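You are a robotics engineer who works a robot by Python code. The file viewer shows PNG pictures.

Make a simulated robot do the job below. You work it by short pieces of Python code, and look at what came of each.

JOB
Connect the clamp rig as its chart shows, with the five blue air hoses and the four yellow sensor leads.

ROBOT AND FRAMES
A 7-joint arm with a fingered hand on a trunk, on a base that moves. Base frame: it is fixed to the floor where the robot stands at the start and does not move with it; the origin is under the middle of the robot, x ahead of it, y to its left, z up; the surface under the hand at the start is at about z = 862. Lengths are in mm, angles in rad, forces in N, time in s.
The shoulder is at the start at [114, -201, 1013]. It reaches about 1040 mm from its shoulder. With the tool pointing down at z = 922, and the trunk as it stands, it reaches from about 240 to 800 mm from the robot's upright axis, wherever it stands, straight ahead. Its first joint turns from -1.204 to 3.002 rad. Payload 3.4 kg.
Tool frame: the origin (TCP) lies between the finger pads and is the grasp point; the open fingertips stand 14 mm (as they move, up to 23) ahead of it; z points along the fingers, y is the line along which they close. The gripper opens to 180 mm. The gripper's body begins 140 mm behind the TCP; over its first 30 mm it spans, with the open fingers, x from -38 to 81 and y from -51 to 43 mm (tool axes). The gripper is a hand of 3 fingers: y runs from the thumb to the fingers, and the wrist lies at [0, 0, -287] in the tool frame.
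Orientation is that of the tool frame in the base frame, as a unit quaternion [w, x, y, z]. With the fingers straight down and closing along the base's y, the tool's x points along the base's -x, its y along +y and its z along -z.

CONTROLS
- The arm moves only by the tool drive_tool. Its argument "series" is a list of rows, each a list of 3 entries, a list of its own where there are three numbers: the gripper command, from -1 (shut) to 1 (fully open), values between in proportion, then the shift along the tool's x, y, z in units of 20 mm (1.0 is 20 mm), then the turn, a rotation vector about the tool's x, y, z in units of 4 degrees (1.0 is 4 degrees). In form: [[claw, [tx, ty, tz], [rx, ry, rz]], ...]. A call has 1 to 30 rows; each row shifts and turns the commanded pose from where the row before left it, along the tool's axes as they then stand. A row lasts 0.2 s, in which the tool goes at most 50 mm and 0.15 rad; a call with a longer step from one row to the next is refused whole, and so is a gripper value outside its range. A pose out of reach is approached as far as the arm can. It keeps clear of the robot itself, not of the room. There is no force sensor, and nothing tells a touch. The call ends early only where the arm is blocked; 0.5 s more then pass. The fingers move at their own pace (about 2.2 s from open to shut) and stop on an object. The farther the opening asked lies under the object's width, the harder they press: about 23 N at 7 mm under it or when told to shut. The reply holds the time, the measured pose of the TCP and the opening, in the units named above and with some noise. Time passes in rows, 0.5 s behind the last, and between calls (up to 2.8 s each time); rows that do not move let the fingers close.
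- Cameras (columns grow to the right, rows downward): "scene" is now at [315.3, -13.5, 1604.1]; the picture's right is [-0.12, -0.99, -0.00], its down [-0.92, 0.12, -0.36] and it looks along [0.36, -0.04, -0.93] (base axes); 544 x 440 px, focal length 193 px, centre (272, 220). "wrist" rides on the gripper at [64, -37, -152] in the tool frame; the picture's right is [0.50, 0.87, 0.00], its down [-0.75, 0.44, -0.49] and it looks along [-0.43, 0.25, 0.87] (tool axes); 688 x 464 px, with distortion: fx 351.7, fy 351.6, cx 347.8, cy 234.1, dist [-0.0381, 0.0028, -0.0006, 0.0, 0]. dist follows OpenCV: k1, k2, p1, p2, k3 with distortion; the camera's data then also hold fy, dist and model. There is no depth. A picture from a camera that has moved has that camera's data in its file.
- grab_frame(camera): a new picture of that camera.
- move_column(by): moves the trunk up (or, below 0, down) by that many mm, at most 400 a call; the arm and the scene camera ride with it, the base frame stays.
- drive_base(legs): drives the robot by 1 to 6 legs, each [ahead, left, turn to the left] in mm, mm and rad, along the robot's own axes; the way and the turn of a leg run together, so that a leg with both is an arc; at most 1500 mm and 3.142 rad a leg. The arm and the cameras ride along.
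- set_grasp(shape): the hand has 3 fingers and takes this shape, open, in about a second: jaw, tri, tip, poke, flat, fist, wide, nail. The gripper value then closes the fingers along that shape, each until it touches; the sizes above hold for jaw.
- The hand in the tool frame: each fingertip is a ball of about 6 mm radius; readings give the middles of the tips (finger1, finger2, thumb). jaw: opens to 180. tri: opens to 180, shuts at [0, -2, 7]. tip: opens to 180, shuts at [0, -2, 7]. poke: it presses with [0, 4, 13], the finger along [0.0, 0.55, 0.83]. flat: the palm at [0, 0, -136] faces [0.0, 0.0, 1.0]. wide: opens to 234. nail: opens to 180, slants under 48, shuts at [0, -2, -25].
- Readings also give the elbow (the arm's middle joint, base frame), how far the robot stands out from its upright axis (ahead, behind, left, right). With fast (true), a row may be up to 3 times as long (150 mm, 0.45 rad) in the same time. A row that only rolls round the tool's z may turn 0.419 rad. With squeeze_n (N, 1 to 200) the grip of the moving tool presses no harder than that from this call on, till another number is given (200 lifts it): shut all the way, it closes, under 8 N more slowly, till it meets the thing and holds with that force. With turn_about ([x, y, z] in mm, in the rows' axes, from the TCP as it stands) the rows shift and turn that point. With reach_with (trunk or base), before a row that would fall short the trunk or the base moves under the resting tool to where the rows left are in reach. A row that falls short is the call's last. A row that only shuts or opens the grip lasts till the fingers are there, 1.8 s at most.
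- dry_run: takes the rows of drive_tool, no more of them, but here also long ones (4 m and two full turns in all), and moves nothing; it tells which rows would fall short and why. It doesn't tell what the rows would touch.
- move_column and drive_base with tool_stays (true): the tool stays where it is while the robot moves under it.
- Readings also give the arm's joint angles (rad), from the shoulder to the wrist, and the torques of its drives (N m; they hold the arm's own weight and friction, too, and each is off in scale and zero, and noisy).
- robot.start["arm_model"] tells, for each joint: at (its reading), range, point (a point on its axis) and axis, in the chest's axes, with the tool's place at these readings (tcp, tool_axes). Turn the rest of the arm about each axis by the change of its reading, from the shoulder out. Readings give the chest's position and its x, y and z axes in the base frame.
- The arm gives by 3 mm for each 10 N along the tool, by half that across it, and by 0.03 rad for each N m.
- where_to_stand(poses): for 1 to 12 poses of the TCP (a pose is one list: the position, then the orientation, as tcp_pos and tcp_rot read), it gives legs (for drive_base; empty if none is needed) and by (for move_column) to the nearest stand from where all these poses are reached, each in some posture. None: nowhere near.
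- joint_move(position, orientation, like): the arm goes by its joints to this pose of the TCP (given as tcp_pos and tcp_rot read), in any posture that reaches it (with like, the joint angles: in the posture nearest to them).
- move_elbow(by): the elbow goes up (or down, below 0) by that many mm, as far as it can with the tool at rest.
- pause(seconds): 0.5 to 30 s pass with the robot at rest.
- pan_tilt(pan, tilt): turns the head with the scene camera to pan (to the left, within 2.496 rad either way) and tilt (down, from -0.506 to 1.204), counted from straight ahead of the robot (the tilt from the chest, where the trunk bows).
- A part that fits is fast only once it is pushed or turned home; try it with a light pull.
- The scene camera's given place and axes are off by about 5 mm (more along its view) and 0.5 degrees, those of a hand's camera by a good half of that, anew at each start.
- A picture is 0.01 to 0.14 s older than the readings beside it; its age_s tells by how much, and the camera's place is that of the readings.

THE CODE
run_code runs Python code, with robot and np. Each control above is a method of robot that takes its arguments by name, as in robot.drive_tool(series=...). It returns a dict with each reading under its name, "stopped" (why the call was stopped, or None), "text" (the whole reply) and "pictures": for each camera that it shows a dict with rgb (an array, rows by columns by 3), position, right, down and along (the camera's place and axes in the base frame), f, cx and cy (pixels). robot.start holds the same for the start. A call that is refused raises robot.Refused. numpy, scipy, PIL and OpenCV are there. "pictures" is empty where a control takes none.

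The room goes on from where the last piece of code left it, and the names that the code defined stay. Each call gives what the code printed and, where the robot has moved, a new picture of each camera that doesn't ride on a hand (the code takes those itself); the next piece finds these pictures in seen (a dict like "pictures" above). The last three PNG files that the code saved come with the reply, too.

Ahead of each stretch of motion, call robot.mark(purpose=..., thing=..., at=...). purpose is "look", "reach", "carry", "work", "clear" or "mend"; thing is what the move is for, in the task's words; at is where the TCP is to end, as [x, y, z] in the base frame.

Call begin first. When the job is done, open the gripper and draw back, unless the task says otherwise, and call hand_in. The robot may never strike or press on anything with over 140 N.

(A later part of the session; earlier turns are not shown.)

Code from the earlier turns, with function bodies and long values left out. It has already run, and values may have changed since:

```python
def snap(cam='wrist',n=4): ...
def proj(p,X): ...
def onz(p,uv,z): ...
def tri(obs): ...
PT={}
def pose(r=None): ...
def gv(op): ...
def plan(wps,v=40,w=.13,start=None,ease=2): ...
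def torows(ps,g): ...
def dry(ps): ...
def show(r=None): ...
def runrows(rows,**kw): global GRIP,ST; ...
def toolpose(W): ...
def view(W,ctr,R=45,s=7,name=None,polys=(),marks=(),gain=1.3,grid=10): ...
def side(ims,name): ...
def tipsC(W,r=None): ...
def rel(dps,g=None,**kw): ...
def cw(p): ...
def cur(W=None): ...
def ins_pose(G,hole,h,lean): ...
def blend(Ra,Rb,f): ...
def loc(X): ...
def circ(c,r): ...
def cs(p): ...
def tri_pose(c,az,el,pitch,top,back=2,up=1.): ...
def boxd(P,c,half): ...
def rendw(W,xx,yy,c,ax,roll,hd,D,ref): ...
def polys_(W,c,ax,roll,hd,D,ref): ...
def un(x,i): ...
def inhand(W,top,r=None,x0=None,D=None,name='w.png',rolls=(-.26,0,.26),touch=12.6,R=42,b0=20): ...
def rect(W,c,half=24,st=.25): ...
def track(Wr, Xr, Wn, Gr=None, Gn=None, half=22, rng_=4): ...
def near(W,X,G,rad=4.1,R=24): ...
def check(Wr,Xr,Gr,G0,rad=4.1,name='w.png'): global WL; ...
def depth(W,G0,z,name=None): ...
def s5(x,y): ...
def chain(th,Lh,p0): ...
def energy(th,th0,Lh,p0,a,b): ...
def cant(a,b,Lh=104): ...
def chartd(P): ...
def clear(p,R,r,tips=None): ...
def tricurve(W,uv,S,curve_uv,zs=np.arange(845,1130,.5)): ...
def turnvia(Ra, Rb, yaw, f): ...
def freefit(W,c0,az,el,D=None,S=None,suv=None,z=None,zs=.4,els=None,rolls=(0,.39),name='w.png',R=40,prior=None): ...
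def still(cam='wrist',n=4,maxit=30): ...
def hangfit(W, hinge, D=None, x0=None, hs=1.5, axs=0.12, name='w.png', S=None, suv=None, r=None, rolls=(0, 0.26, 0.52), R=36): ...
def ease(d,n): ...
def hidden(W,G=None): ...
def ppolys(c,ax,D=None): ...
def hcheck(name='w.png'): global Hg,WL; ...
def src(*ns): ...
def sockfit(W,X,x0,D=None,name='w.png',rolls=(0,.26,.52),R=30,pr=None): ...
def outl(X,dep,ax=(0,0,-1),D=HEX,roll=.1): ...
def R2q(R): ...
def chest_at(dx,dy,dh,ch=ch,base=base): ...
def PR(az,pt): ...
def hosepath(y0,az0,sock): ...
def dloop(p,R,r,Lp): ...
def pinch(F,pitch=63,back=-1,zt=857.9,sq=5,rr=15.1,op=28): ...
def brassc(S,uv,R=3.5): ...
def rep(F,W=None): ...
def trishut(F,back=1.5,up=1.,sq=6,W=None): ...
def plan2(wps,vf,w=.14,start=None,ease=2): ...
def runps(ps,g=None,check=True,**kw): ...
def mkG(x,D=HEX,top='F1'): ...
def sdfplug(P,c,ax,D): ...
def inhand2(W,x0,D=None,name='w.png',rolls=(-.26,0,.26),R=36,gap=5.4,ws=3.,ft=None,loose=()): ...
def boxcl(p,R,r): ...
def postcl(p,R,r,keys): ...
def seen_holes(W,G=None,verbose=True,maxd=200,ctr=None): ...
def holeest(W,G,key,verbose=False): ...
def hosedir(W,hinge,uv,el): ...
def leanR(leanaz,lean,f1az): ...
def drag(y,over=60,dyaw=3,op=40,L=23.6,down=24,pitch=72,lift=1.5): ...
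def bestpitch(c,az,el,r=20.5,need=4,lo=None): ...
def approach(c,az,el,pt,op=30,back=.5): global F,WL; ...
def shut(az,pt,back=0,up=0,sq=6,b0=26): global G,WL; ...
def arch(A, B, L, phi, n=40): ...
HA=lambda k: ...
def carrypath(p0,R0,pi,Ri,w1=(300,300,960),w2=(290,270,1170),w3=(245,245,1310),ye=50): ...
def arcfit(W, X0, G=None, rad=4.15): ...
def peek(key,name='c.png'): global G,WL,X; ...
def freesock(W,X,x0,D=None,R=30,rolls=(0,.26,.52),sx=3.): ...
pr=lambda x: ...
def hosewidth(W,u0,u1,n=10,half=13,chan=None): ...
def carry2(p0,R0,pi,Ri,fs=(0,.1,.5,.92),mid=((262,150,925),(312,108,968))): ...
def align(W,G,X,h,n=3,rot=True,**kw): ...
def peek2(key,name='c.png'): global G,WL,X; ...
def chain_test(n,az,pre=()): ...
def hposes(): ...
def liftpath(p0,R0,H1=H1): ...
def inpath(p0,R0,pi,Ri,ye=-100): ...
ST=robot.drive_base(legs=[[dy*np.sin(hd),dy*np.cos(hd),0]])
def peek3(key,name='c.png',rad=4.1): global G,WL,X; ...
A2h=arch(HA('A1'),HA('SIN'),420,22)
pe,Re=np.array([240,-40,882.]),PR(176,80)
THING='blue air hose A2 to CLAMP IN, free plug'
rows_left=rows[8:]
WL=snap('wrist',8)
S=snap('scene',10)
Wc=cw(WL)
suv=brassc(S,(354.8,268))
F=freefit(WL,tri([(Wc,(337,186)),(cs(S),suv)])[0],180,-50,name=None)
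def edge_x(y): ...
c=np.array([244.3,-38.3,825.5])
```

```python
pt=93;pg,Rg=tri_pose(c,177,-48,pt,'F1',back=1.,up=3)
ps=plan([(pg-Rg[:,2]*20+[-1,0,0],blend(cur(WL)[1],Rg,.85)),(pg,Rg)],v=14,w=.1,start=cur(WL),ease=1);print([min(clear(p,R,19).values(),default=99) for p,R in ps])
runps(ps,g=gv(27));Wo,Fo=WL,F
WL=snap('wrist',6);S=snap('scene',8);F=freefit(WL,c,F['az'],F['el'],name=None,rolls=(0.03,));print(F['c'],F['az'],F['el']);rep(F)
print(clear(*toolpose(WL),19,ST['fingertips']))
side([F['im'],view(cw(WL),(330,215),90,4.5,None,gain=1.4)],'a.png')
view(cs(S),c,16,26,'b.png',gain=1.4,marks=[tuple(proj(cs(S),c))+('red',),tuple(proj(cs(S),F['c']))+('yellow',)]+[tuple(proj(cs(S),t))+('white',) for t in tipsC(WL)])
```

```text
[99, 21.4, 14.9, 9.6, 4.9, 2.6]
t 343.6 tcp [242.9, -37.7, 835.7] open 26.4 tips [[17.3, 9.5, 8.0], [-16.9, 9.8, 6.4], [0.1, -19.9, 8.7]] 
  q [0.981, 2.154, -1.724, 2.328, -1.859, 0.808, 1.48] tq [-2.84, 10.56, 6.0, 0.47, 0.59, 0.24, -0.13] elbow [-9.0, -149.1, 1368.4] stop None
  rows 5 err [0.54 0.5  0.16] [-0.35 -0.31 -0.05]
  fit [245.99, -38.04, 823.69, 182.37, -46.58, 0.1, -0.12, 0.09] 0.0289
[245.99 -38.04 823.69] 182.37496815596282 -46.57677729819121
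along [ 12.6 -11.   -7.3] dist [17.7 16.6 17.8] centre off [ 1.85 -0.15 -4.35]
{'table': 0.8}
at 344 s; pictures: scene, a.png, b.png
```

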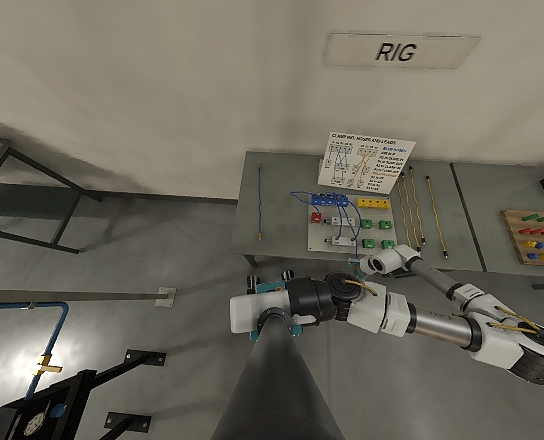

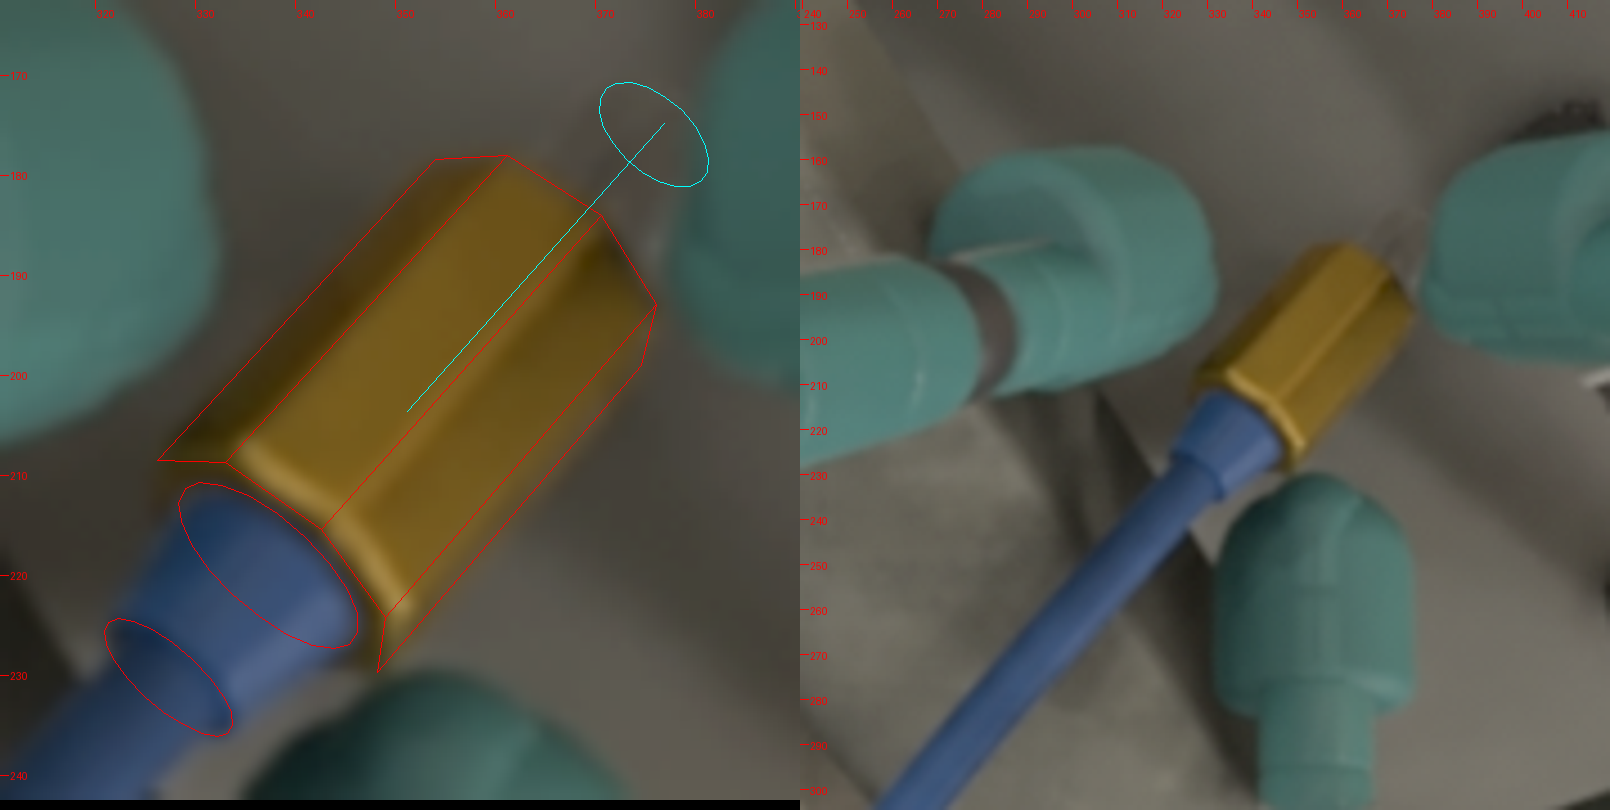

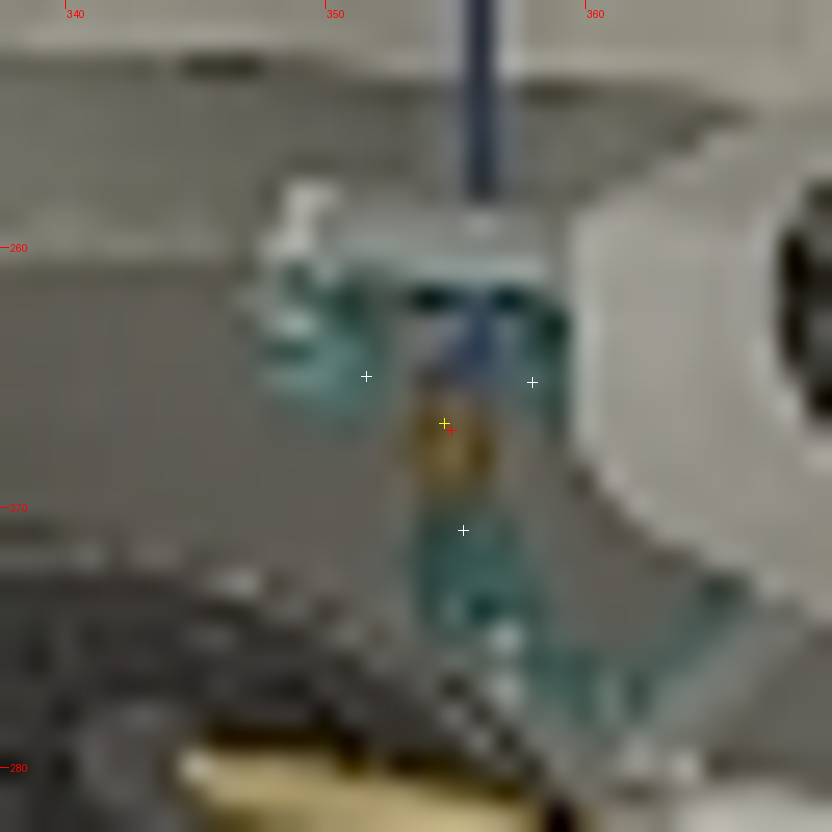

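```python
pg,Rg=tri_pose(F['c']+[0,-.2,.7],179,-47,94,'F1',back=1.,up=2.8);print(pg-toolpose(WL)[0],clear(pg,Rg,16.5))
ps=plan([(pg,Rg)],v=5,w=.06,start=cur(WL),ease=1);rows=torows(ps,gv(22));rows+=[[-1,[0,0,0],[0,0,0]]]*3
runrows(rows,squeeze_n=6);show();WL=snap('wrist',3);G=inhand(WL,'F1',name=None,x0=[3,-2,0,34,0,0.1,0,0])
a,Ra=toolpose(WL);print(a+Ra@G['c'],Ra@G['ax'],clear(a,Ra,12,ST['fingertips']))
side([G['im'],view(cw(WL),(340,215),90,4.5,None,gain=1.4)],'a.png')
```

```text
[ 0.35 -0.62 -1.41] {'table': 1.2}
t 345.5 tcp [243.4, -38.2, 833.5] open 14.7 tips [[6.9, 3.3, 5.9], [-10.7, 7.6, 6.8], [0.7, -12.7, 6.7]] 
  q [0.977, 2.159, -1.735, 2.325, -1.864, 0.78, 1.436] tq [-2.34, 10.47, 5.76, 0.9, 0.53, 0.22, -0.15] elbow [-10.0, -150.8, 1367.3] stop None
  fit [2.87, -3.38, 0.78, 31.93, -0.54, 0.06, -0.49, 0.25] 0.0596 [11.25 11.16 12.14] tip [ 8.3   5.38 30.63]
centre [-2.57 -0.64 10.7 ] axis [0.46 0.26 0.85] tip [ 8.3   5.38 30.63]
[247.11 -37.71 822.71] [-0.47 -0.   -0.88] {'table': 3.3}
at 346 s; pictures: scene, a.png
```

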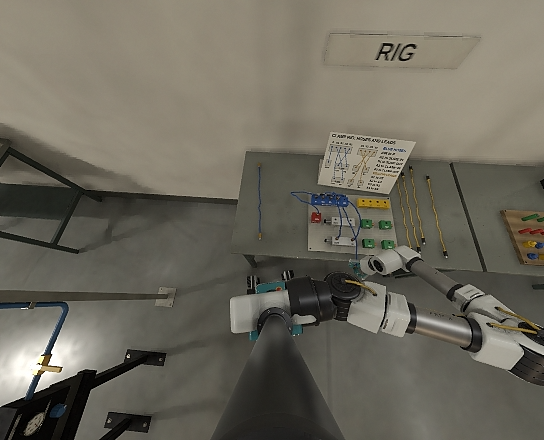

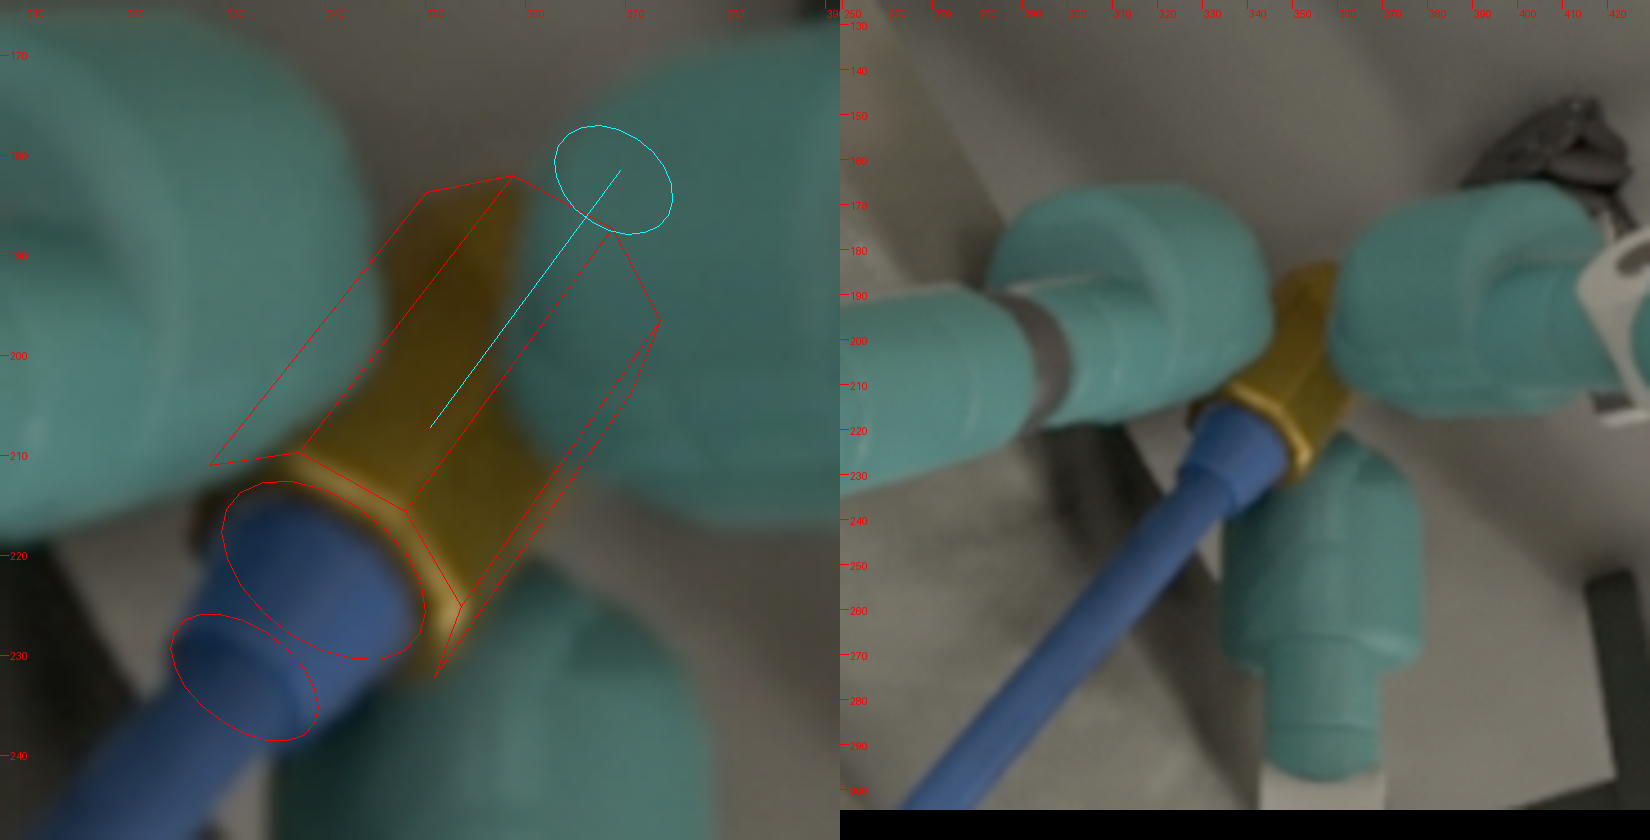

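```python
hole=loc(PT['CIN']);G2=mkG([3,-3,0.3,25,1,0,0,0])
for ln in (200,215,230,245,260,275):
    print(ln,[dloop(*ins_pose(G2,hole,h,ln),13,A2h) for h in (-12,20,50)],clear(*ins_pose(G2,hole,-12,ln),13),postcl(*ins_pose(G2,hole,-12,ln),18,['SIN']))
p0,R0=cur(WL)
def carry3(p0,R0,pi,Ri):
    wps=[(p0+[-4,-2,30],R0),((250,-62,935),blend(R0,Ri,.1)),((325,-118,1030),blend(R0,Ri,.45)),((425,-120,1055),blend(R0,Ri,.85)),(pi+[-14,-36,50],Ri),(pi,Ri)]
    return plan2(wps,lambda p,f:min(np.interp(np.linalg.norm(p-p0),[0,60],[14,32]),np.interp(np.linalg.norm(p-pi),[0,90],[12,32])),w=.11,start=(p0,R0))
for lean in (235,255):
    pi,Ri=ins_pose(G2,hole,20,lean);ps=carry3(p0,R0,pi,Ri);print(lean,len(ps),dry(ps+[ins_pose(G2,hole,-26,lean)]));print([dloop(p,R,13,A2h) for p,R in ps])
```

```text
200 [5.0, 15.0, 10.0] {'clamp': 1.6} {}
215 [4.0, 16.0, 15.0] {'clamp': 1.6} {}
230 [-6.0, 9.0, 8.0] {'clamp': 1.6} {}
245 [-10.0, -3.0, -1.0] {'clamp': 1.6} {}
260 [-2.0, -10.0, -10.0] {'clamp': 1.6} {}
275 [9.0, 2.0, -3.0] {'clamp': 1.6} {}
235 21 every row is in reach
fingertips at the last pose, as now bent (base frame): [[477.0, -38.0, 895.0], [474.0, -21.0, 899.0], [494.0, -34.0, 900.0]]
[98.0, 98.0, 98.0, 100.0, 101.0, 100.0, 100.0, 101.0, 101.0, 99.0, 94.0, 87.0, 78.0, 64.0, 42.0, 18.0, -1.0, -11.0, -2.0, 3.0, 5.0]
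255 23 every row is in reach
fingertips at the last pose, as now bent (base frame): [[481.0, -40.0, 895.0], [472.0, -25.0, 899.0], [495.0, -30.0, 900.0]]
[98.0, 98.0, 98.0, 100.0, 101.0, 101.0, 101.0, 102.0, 102.0, 101.0, 99.0, 95.0, 90.0, 83.0, 75.0, 63.0, 44.0, 25.0, 9.0, -1.0, -8.0, -11.0, -11.0]
at 346 s; pictures: scene
```

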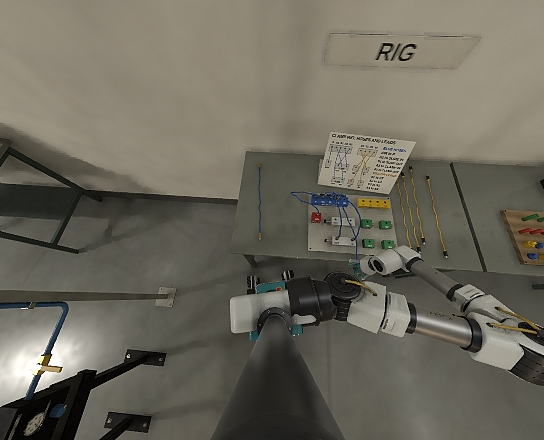

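```python
for ln in (280,290,300,315):
    print(ln,[dloop(*ins_pose(G2,hole,h,ln),13,A2h) for h in (-12,20,50)],clear(*ins_pose(G2,hole,-12,ln),13),postcl(*ins_pose(G2,hole,-12,ln),18,['SIN']))
def carry3(p0,R0,pi,Ri):
    wps=[(p0+[-4,-2,30],R0),((250,-65,935),blend(R0,Ri,.12)),((325,-125,1030),blend(R0,Ri,.5)),((430,-128,1050),blend(R0,Ri,.9)),(pi+[-6,-38,46],Ri),(pi,Ri)]
    return plan2(wps,lambda p,f:min(np.interp(np.linalg.norm(p-p0),[0,60],[14,32]),np.interp(np.linalg.norm(p-pi),[0,90],[12,32])),w=.125,start=(p0,R0))
for lean in (285,295):
    pi,Ri=ins_pose(G2,hole,20,lean);ps=carry3(p0,R0,pi,Ri);print(lean,len(ps),dry(ps+[ins_pose(G2,hole,-26,lean)]));print([dloop(p,R,13,A2h) for p,R in ps])
```

```text
280 [13.0, 6.0, 0.0] {'clamp': 1.6} {}
290 [22.0, 14.0, 7.0] {'clamp': 1.6} {}
300 [30.0, 15.0, 3.0] {'clamp': 1.6} {}
315 [24.0, 5.0, -9.0] {'clamp': 1.6} {}
285 25 every row is in reach
fingertips at the last pose, as now bent (base frame): [[486.0, -40.0, 894.0], [471.0, -31.0, 899.0], [494.0, -24.0, 900.0]]
[98.0, 98.0, 98.0, 101.0, 103.0, 104.0, 105.0, 105.0, 107.0, 108.0, 108.0, 105.0, 102.0, 98.0, 93.0, 88.0, 81.0, 71.0, 57.0, 42.0, 30.0, 21.0, 15.0, 12.0, 10.0]
295 26 every row is in reach
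fingertips at the last pose, as now bent (base frame): [[488.0, -39.0, 895.0], [472.0, -33.0, 899.0], [493.0, -22.0, 900.0]]
[98.0, 98.0, 98.0, 101.0, 103.0, 105.0, 106.0, 106.0, 107.0, 108.0, 107.0, 106.0, 103.0, 100.0, 96.0, 91.0, 85.0, 78.0, 69.0, 54.0, 39.0, 30.0, 23.0, 19.0, 18.0, 17.0]
at 346 s; pictures: scene
```

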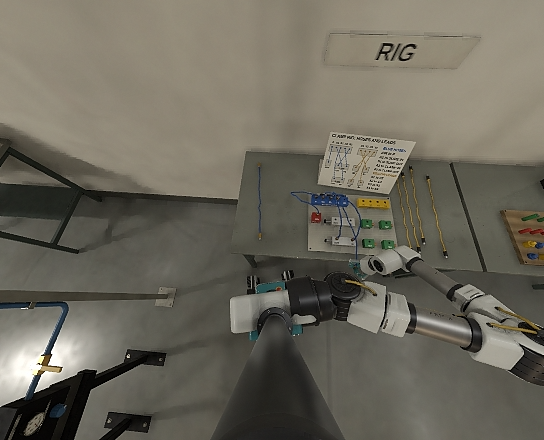

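```python
def carry3(p0,R0,pi,Ri):
    wps=[(p0+[-4,-2,30],R0),((250,-65,935),blend(R0,Ri,.1)),((325,-125,1030),blend(R0,Ri,.38)),((430,-132,1050),blend(R0,Ri,.72)),(pi+[-6,-44,46],blend(R0,Ri,.95)),(pi,Ri)]
    return plan2(wps,lambda p,f:min(np.interp(np.linalg.norm(p-p0),[0,60],[14,32]),np.interp(np.linalg.norm(p-pi),[0,90],[12,32])),w=.125,start=(p0,R0))
lean=282;pi,Ri=ins_pose(G2,hole,20,lean);ps=carry3(p0,R0,pi,Ri);print([dloop(p,R,13,A2h) for p,R in ps])
robot.mark(purpose='carry',thing=THING,at=pi.tolist())
runps(ps,squeeze_n=12)
WL=snap('wrist',3);S=snap('scene',2);G=inhand(WL,'F1',name=None,x0=[3,-3,0.3,25,1,0.06,0,0]);a,Ra=toolpose(WL);print(a+Ra@G['tip']-hole,Ra@G['ax'])
X=holeest(WL,G,'CIN',True);print(None if X is None else X-hole)
side([G['im'],view(cw(WL),(340,215),140,3,None,gain=1.4,polys=[(circ(hole,4.1),'yellow')])],'a.png');view(cs(S),(345,215),45,10,'b.png',gain=1.4)
```

```text
[98.0, 98.0, 98.0, 100.0, 102.0, 103.0, 103.0, 105.0, 106.0, 105.0, 103.0, 99.0, 94.0, 88.0, 80.0, 71.0, 58.0, 42.0, 29.0, 20.0, 13.0, 9.0, 8.0]
t 351.1 tcp [485.6, -36.6, 949.9] open 0.0 tips [[2.3, 3.4, 8.3], [-5.7, 2.1, 6.9], [-0.9, -5.2, 6.0]] 
  q [1.044, 1.662, -1.271, 1.557, -1.084, 1.407, -0.812] tq [8.33, 12.86, 9.77, -0.76, 1.09, 0.23, -0.17] elbow [152.3, -177.8, 1276.3] stop None
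  rows 22 err [ 0.9  -1.4   1.03] [ 0.16 -0.02 -0.01]
  fit [3.86, 0.07, -0.44, 0.56, -6.43, 1.41, -0.0, -0.0] 0.0701 [5.05 5.07 5.04] tip [ 0.61 -2.76 34.2 ]
centre [-0.91 -0.59 10.86] axis [ 0.06 -0.09  0.99] tip [ 0.61 -2.76 34.2 ]
[ 3.51  6.93 22.17] [ 0.04  0.43 -0.9 ]
    COUT [ 0.98 -0.57] 4.5 36 88 ok
  holes {'COUT': [1.0, -0.6]}
[ 0.98 -0.57  0.  ]
at 351 s; pictures: scene, a.png, b.png
```

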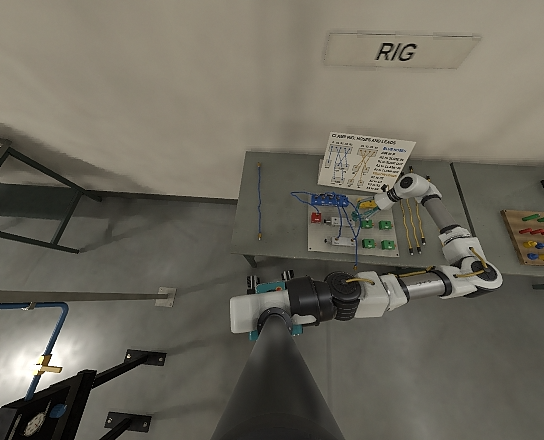

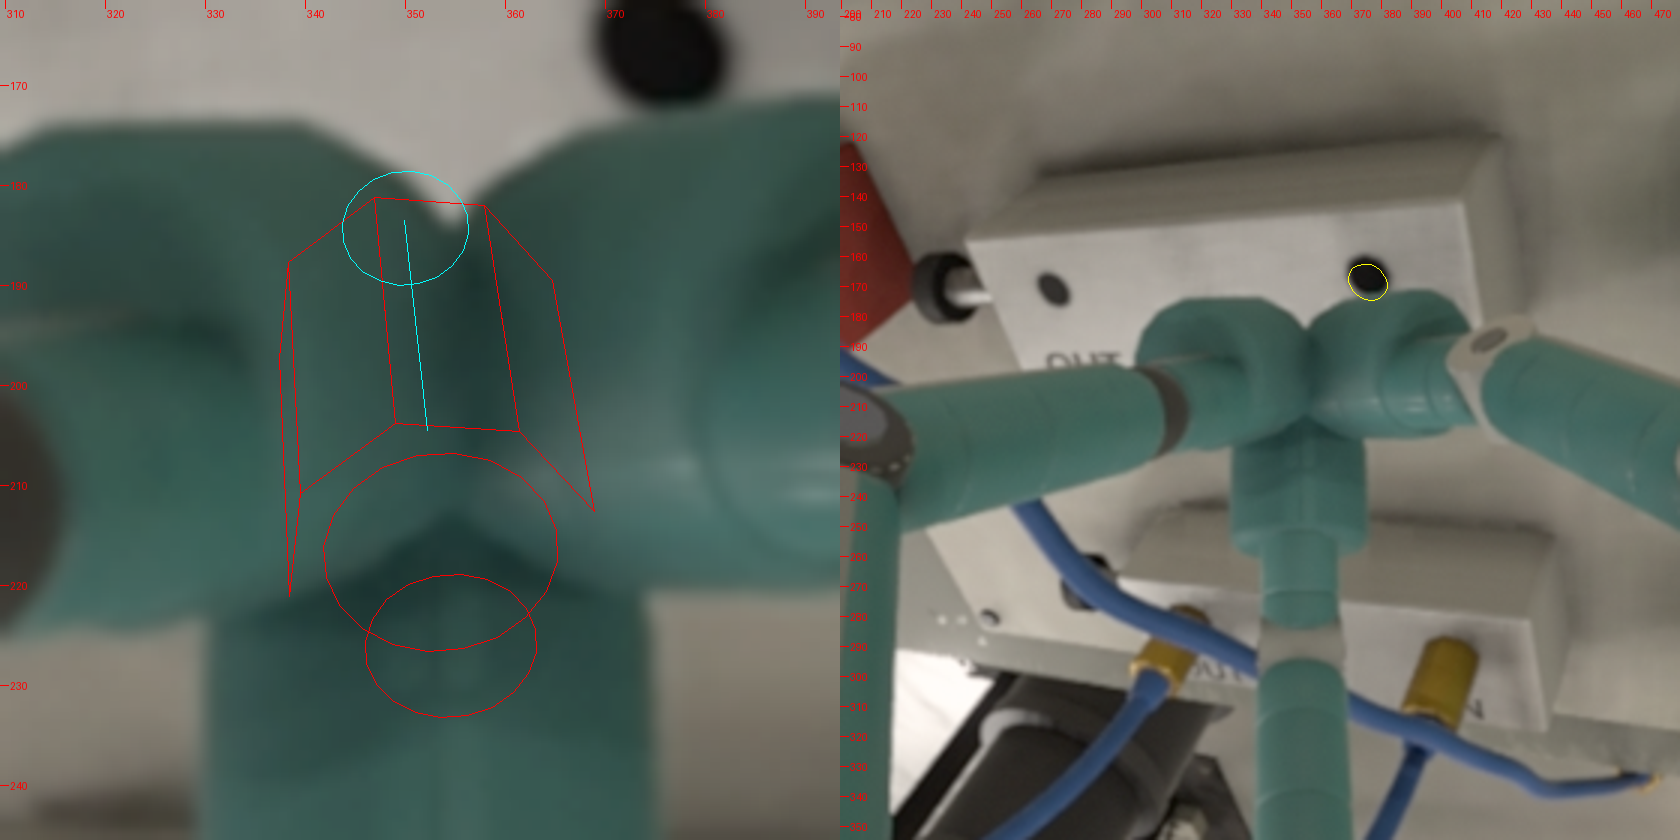

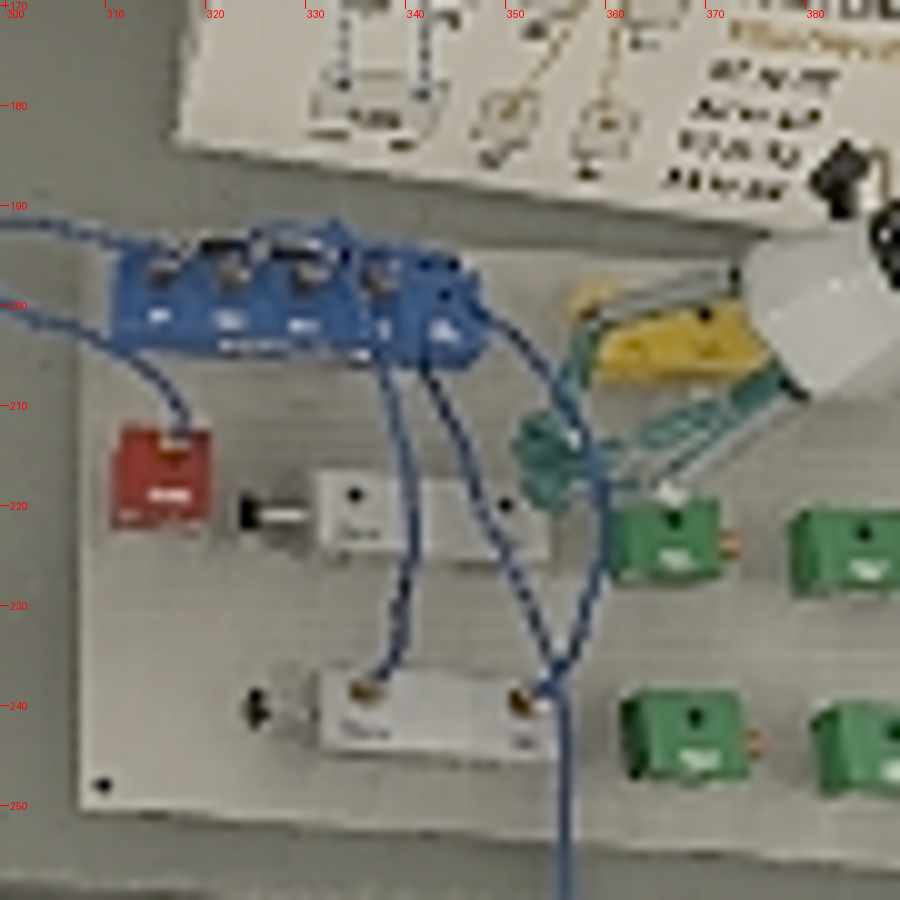

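```python
p0,R0=pose();c=np.array([245.5,-38.2,824.5]);pg,Rg=tri_pose(c,179,-47,94,'F1',back=1.,up=2.5);pe=pg+[-1,0,34]
robot.mark(purpose='mend',thing=THING,at=pg.tolist())
wps=[(p0+[-6,-40,40],blend(R0,Rg,.05)),((425,-128,1020),blend(R0,Rg,.3)),((320,-118,1005),blend(R0,Rg,.65)),((248,-56,930),blend(R0,Rg,.95)),(pe,Rg)]
ps=plan2(wps,lambda p,f:min(np.interp(np.linalg.norm(p-p0),[0,60],[20,40]),np.interp(np.linalg.norm(p-pe),[0,90],[16,40])),w=.14,start=(p0,R0))
print([dloop(p,R,18,A2h) for p,R in ps],[min(clear(p,R,19).values(),default=99) for p,R in ps])
runps(ps,g=lambda f:gv(28) if f>.3 else -1,squeeze_n=6)
WL=snap('wrist',6);S=snap('scene',8);F=freefit(WL,c,182,-47,name=None);print(F['c'],F['az'],F['el'])
side([F['im'],view(cw(WL),(330,215),90,4.5,None,gain=1.4)],'a.png')
view(cs(S),c,16,26,'b.png',gain=1.4,marks=[tuple(proj(cs(S),c))+('red',),tuple(proj(cs(S),F['c']))+('yellow',)]+[tuple(proj(cs(S),t))+('white',) for t in tipsC(WL)])
```

```text
[8.0, 10.0, 16.0, 30.0, 47.0, 59.0, 67.0, 74.0, 80.0, 85.0, 90.0, 94.0, 96.0, 95.0, 96.0, 96.0, 98.0, 98.0, 98.0] [99, 99, 99, 99, 99, 99, 99, 99, 99, 99, 99, 99, 99, 99, 99, 99, 24.6, 16.1, 13.3]
t 355.2 tcp [241.0, -36.5, 869.7] open 27.8 tips [[16.5, 10.5, 7.9], [-18.3, 9.7, 6.9], [-0.2, -21.0, 7.4]] 
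  q [0.836, 2.238, -1.59, 2.367, -1.752, 0.742, 1.386] tq [-2.69, 12.74, 5.6, -0.21, 0.52, 0.13, -0.12] elbow [-9.9, -135.3, 1408.5] stop None
  rows 18 err [-1.84  1.67  1.48] [-0.01  0.19 -0.04]
  fit [247.04, -38.33, 825.14, 181.88, -47.28, 0.05, -0.05, -0.04] 0.0166
  fit [247.04, -38.33, 825.14, 181.88, -47.28, 0.05, -0.05, -0.04] 0.0166
[247.04 -38.33 825.14] 181.88356458463593 -47.27683538915315
at 355 s; pictures: scene, a.png, b.png
```

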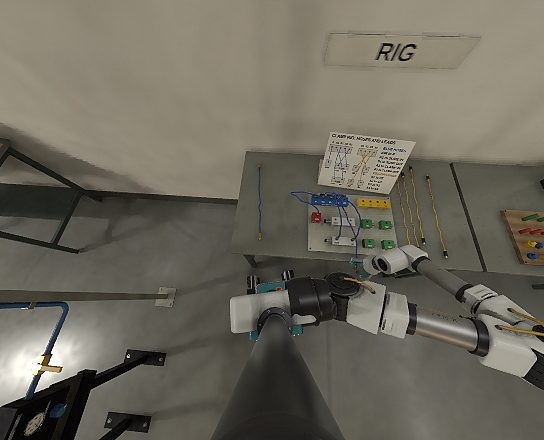

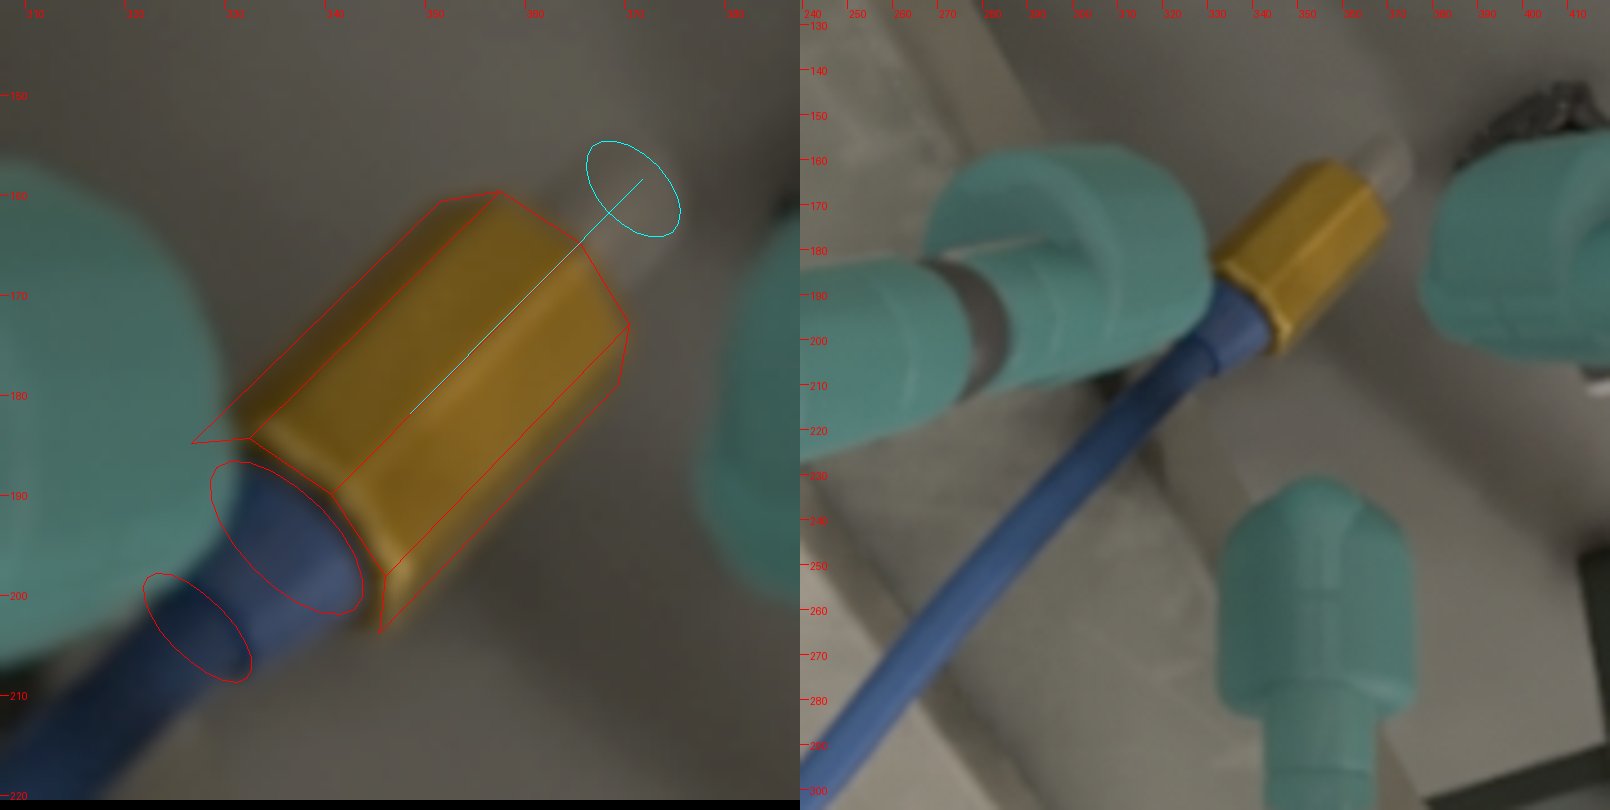

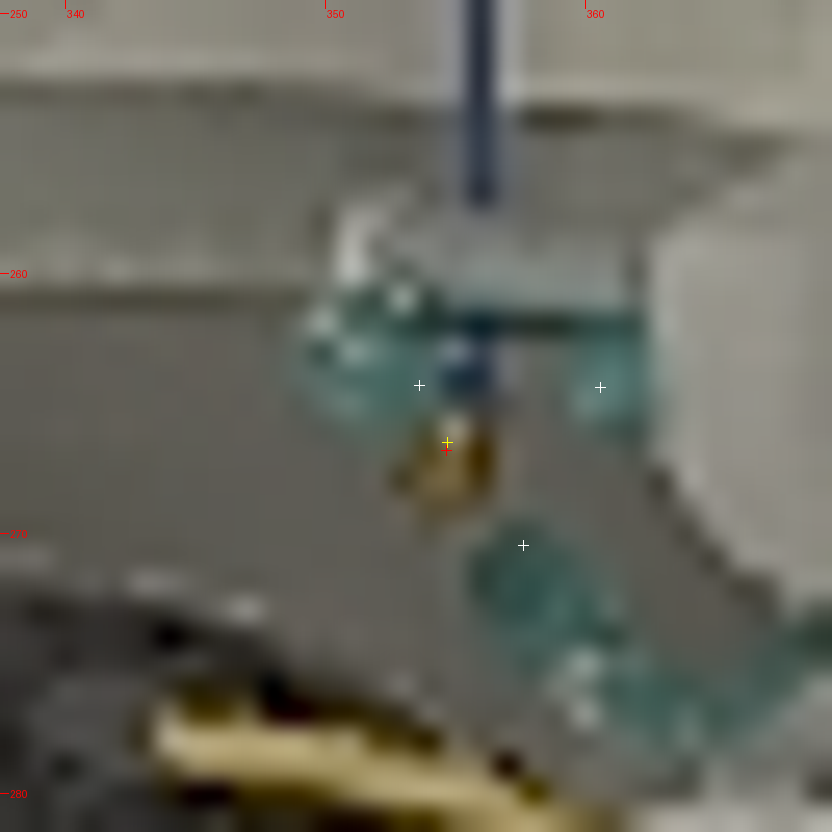

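```python
c=np.array([246.6,-38.3,824.7]);pg,Rg=tri_pose(c,180,-47,94,'F1',back=1.,up=2.6)
ps=plan([(pg+[-1.5,0,14],Rg),(pg,Rg)],v=12,w=.1,start=cur(WL),ease=1);print([min(clear(p,R,17).values(),default=99) for p,R in ps])
rows=torows(ps,gv(24))+[[-1,[0,0,0],[0,0,0]]]*3
runrows(rows,squeeze_n=5);show();WL=snap('wrist',3);G=inhand(WL,'F1',name=None,x0=[3,-2,0,34,0,0.06,0,0]);im0=G['im']
p0,R0=pose();R1=PR(179,80);mid=p0+R0@[0,0,7];p1=mid+[-23,0,-9]-R1@[0,0,7]
ps=plan([(p1,R1)],v=8,w=.07,ease=1);print([min(clear(p,R,13).values(),default=99) for p,R in ps],clear(p1,R1,20))
runps(ps);WL=snap('wrist',3);G=inhand(WL,'F1',name=None,x0=G['x']);a,Ra=toolpose(WL);print(a+Ra@G['c'],Ra@G['ax'])
side([im0,G['im']],'a.png');view(cw(WL),(300,260),160,3,'b.png',gain=1.4)
```

```text
[15.9, 13.0, 7.7, 2.4, -0.3]
t 358.2 tcp [245.8, -39.2, 834.8] open 13.2 tips [[7.5, 5.0, 5.8], [-11.8, 7.0, 8.2], [0.0, -13.6, 7.1]] 
  q [0.855, 2.14, -1.658, 2.316, -1.847, 0.717, 1.45] tq [-1.74, 13.31, 5.49, 0.34, 0.62, 0.07, -0.17] elbow [11.1, -149.9, 1382.3] stop None
  fit [2.29, -2.54, 0.07, 32.85, 0.28, 0.08, 0.42, -0.23] 0.0563 [12.04 11.89 12.25] tip [ 8.72  5.57 30.07]
centre [-2.25 -0.9  10.34] axis [0.47 0.28 0.84] tip [ 8.72  5.57 30.07]
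[0.9, 2.2, 4.4, 6.2, 8.4, 9.3] {'table': 6.2}
t 359.9 tcp [225.0, -37.8, 824.9] open 12.7 tips [[7.8, 5.4, 7.1], [-11.1, 7.4, 7.7], [0.0, -13.6, 7.1]] 
  q [0.794, 2.009, -1.564, 2.231, -1.709, 0.956, 1.435] tq [0.22, 14.29, 5.13, 0.55, 0.59, 0.42, -0.15] elbow [54.2, -166.0, 1360.8] stop None
  rows 5 err [ 0.52  1.43 -0.81] [ 0.01 -0.12  0.19]
  fit [1.6, -3.35, 0.14, 35.42, -0.87, 0.05, -0.33, 0.23] 0.0466 [12.07 11.53 12.31] tip [ 9.27  5.4  29.69]
centre [-2.7  -1.1  10.55] axis [0.51 0.28 0.81] tip [ 9.27  5.4  29.69]
[225.99 -37.61 813.9 ] [-0.71 -0.   -0.71]
at 360 s; pictures: scene, a.png, b.png
```

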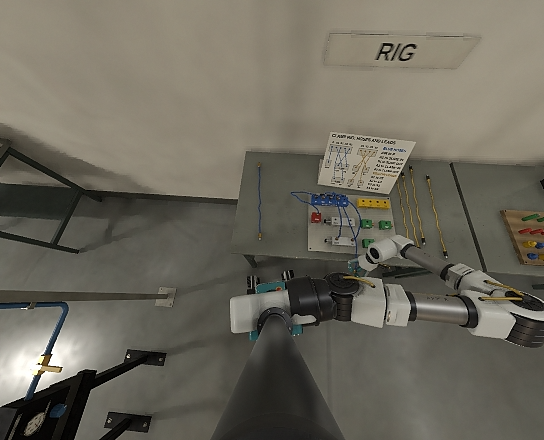

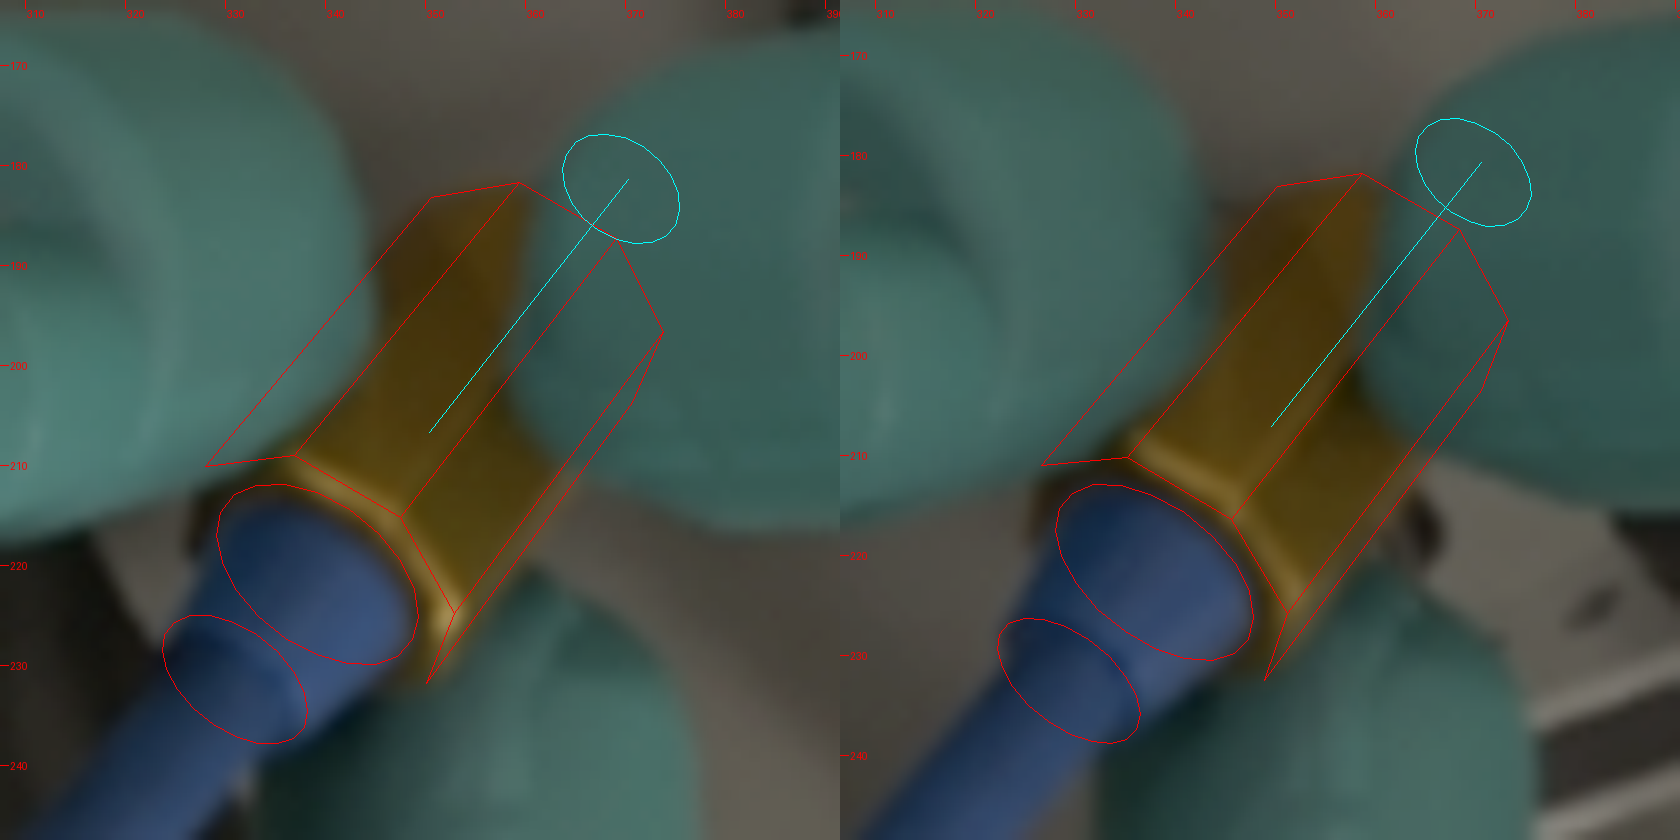

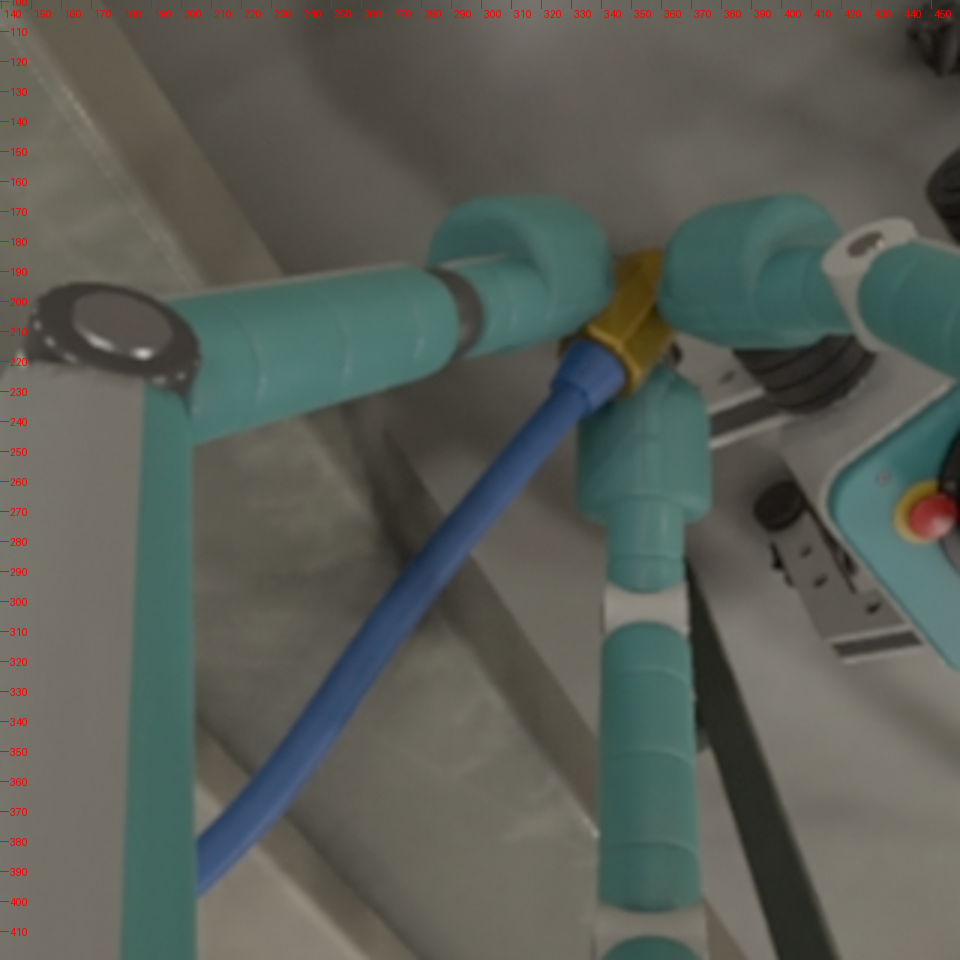

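```python
rel([[0,0,0]],g=[gv(29)])
WL=still(maxit=6);F=freefit(WL,a+Ra@G['c']+[3,0,-3],181,-50,name=None,rolls=(0.05,));print(F['c'],F['az'],F['el'],WL['it']);rep(F)
side([F['im'],view(cw(WL),(330,215),90,4.5,None,gain=1.4)],'a.png')
print([(pt,clear(*tri_pose(F['c'],180,F['el'],pt,'F1',back=1.5,up=0),19.5).get('table')) for pt in (72,76,80,84,88)])
```

```text
t 361.0 tcp [224.6, -38.2, 824.7] open 28.8 tips [[17.9, 9.7, 6.7], [-17.6, 10.6, 7.7], [0.7, -21.0, 6.7]] 
  q [0.792, 2.011, -1.566, 2.229, -1.707, 0.953, 1.431] tq [0.61, 14.16, 5.65, 0.39, 0.56, 0.42, -0.11] elbow [54.2, -166.0, 1360.8] stop None
  fit [231.83, -37.39, 806.39, 182.76, -50.57, 0.05, -0.2, 0.13] 0.0361
[231.83 -37.39 806.39] 182.7587845823512 -50.57441706658795 2
along [ 8.3 -6.6 -5.9] dist [32.1 17.2 20.9] centre off [ 10.15   1.52 -10.21]
[(72, -9.0), (76, -8.9), (80, -7.1), (84, -3.4), (88, 0.3)]
at 361 s; pictures: scene, a.png
```

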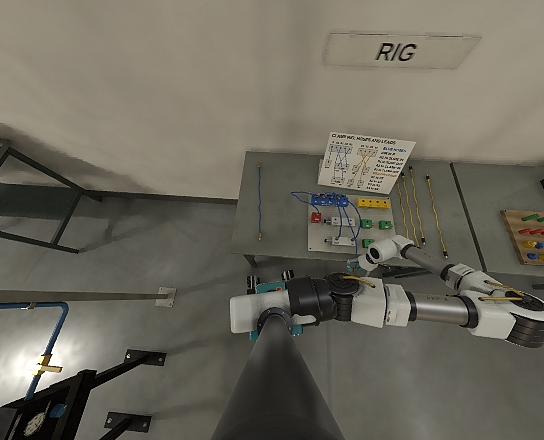

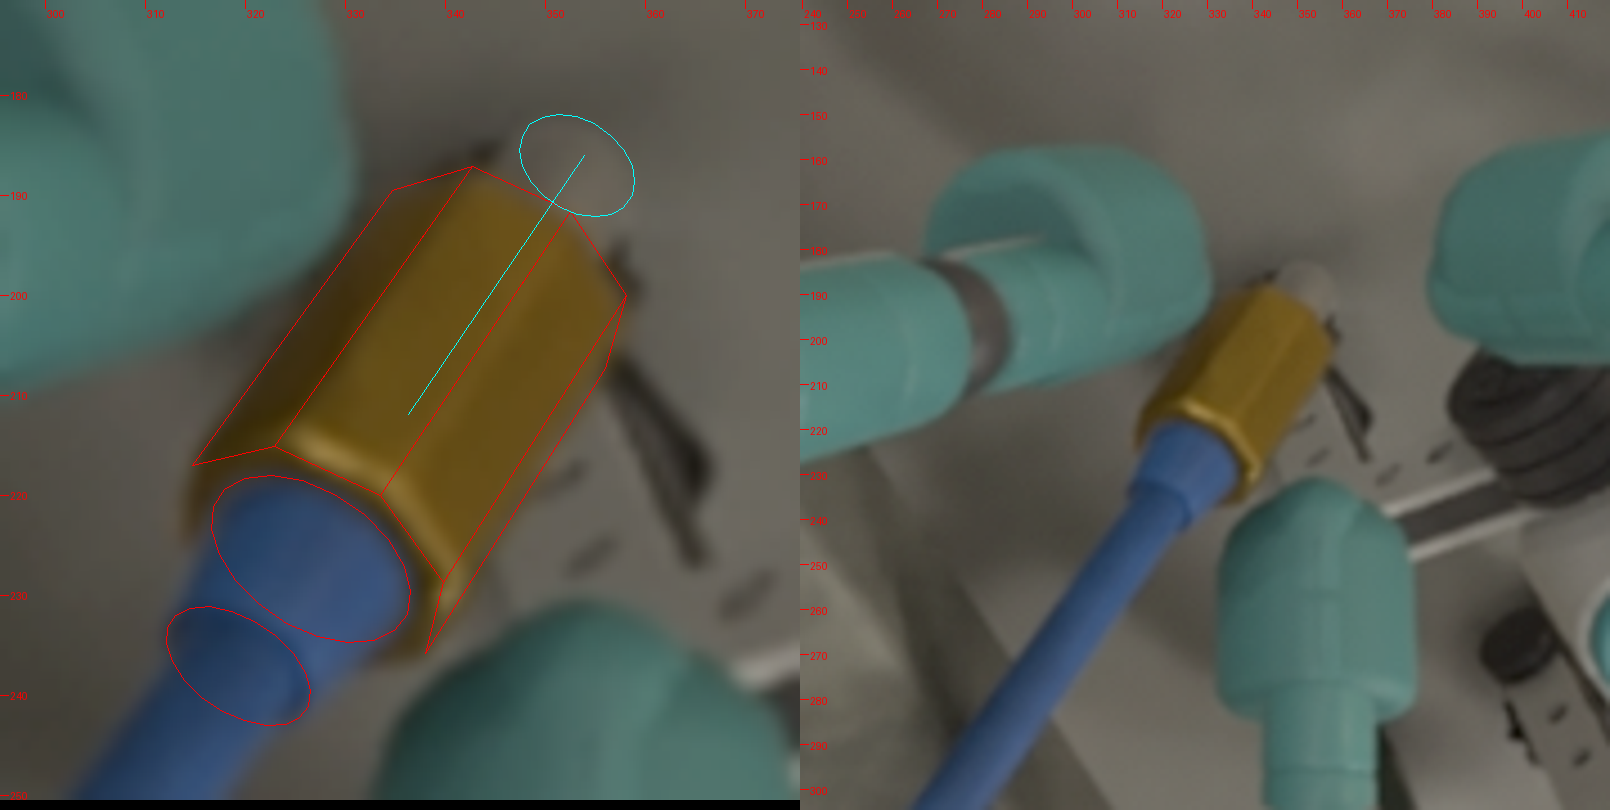

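```python
c=F['c']+[-.2,-.2,1.0]
for pt in (88,91,94,97):
    print(pt,[(up,clear(*tri_pose(c,180,-50.5,pt,'F1',back=1.5,up=up),17).get('table')) for up in (-1,0,1)])
pg,Rg=tri_pose(c,180,-50.5,92,'F1',back=1.5,up=0)
ps=plan([(pg,Rg)],v=7,w=.08,start=cur(WL),ease=1);print([min(clear(p,R,18).values(),default=99) for p,R in ps],dry(ps))
```

```text
88 [(-1, 0.9), (0, 1.7), (1, 2.6)]
91 [(-1, 3.4), (0, 4.2), (1, 5.1)]
94 [(-1, 5.9), (0, 6.8), (1, 7.7)]
97 [(-1, 8.4), (0, 9.2), (1, 10.0)]
[7.3, 6.8, 5.9, 5.0, 4.6] every row is in reach
fingertips at the last pose, as now bent (base frame): [[212.0, -38.0, 809.0], [244.0, -20.0, 809.0], [244.0, -56.0, 810.0]]
at 361 s; pictures: scene
```

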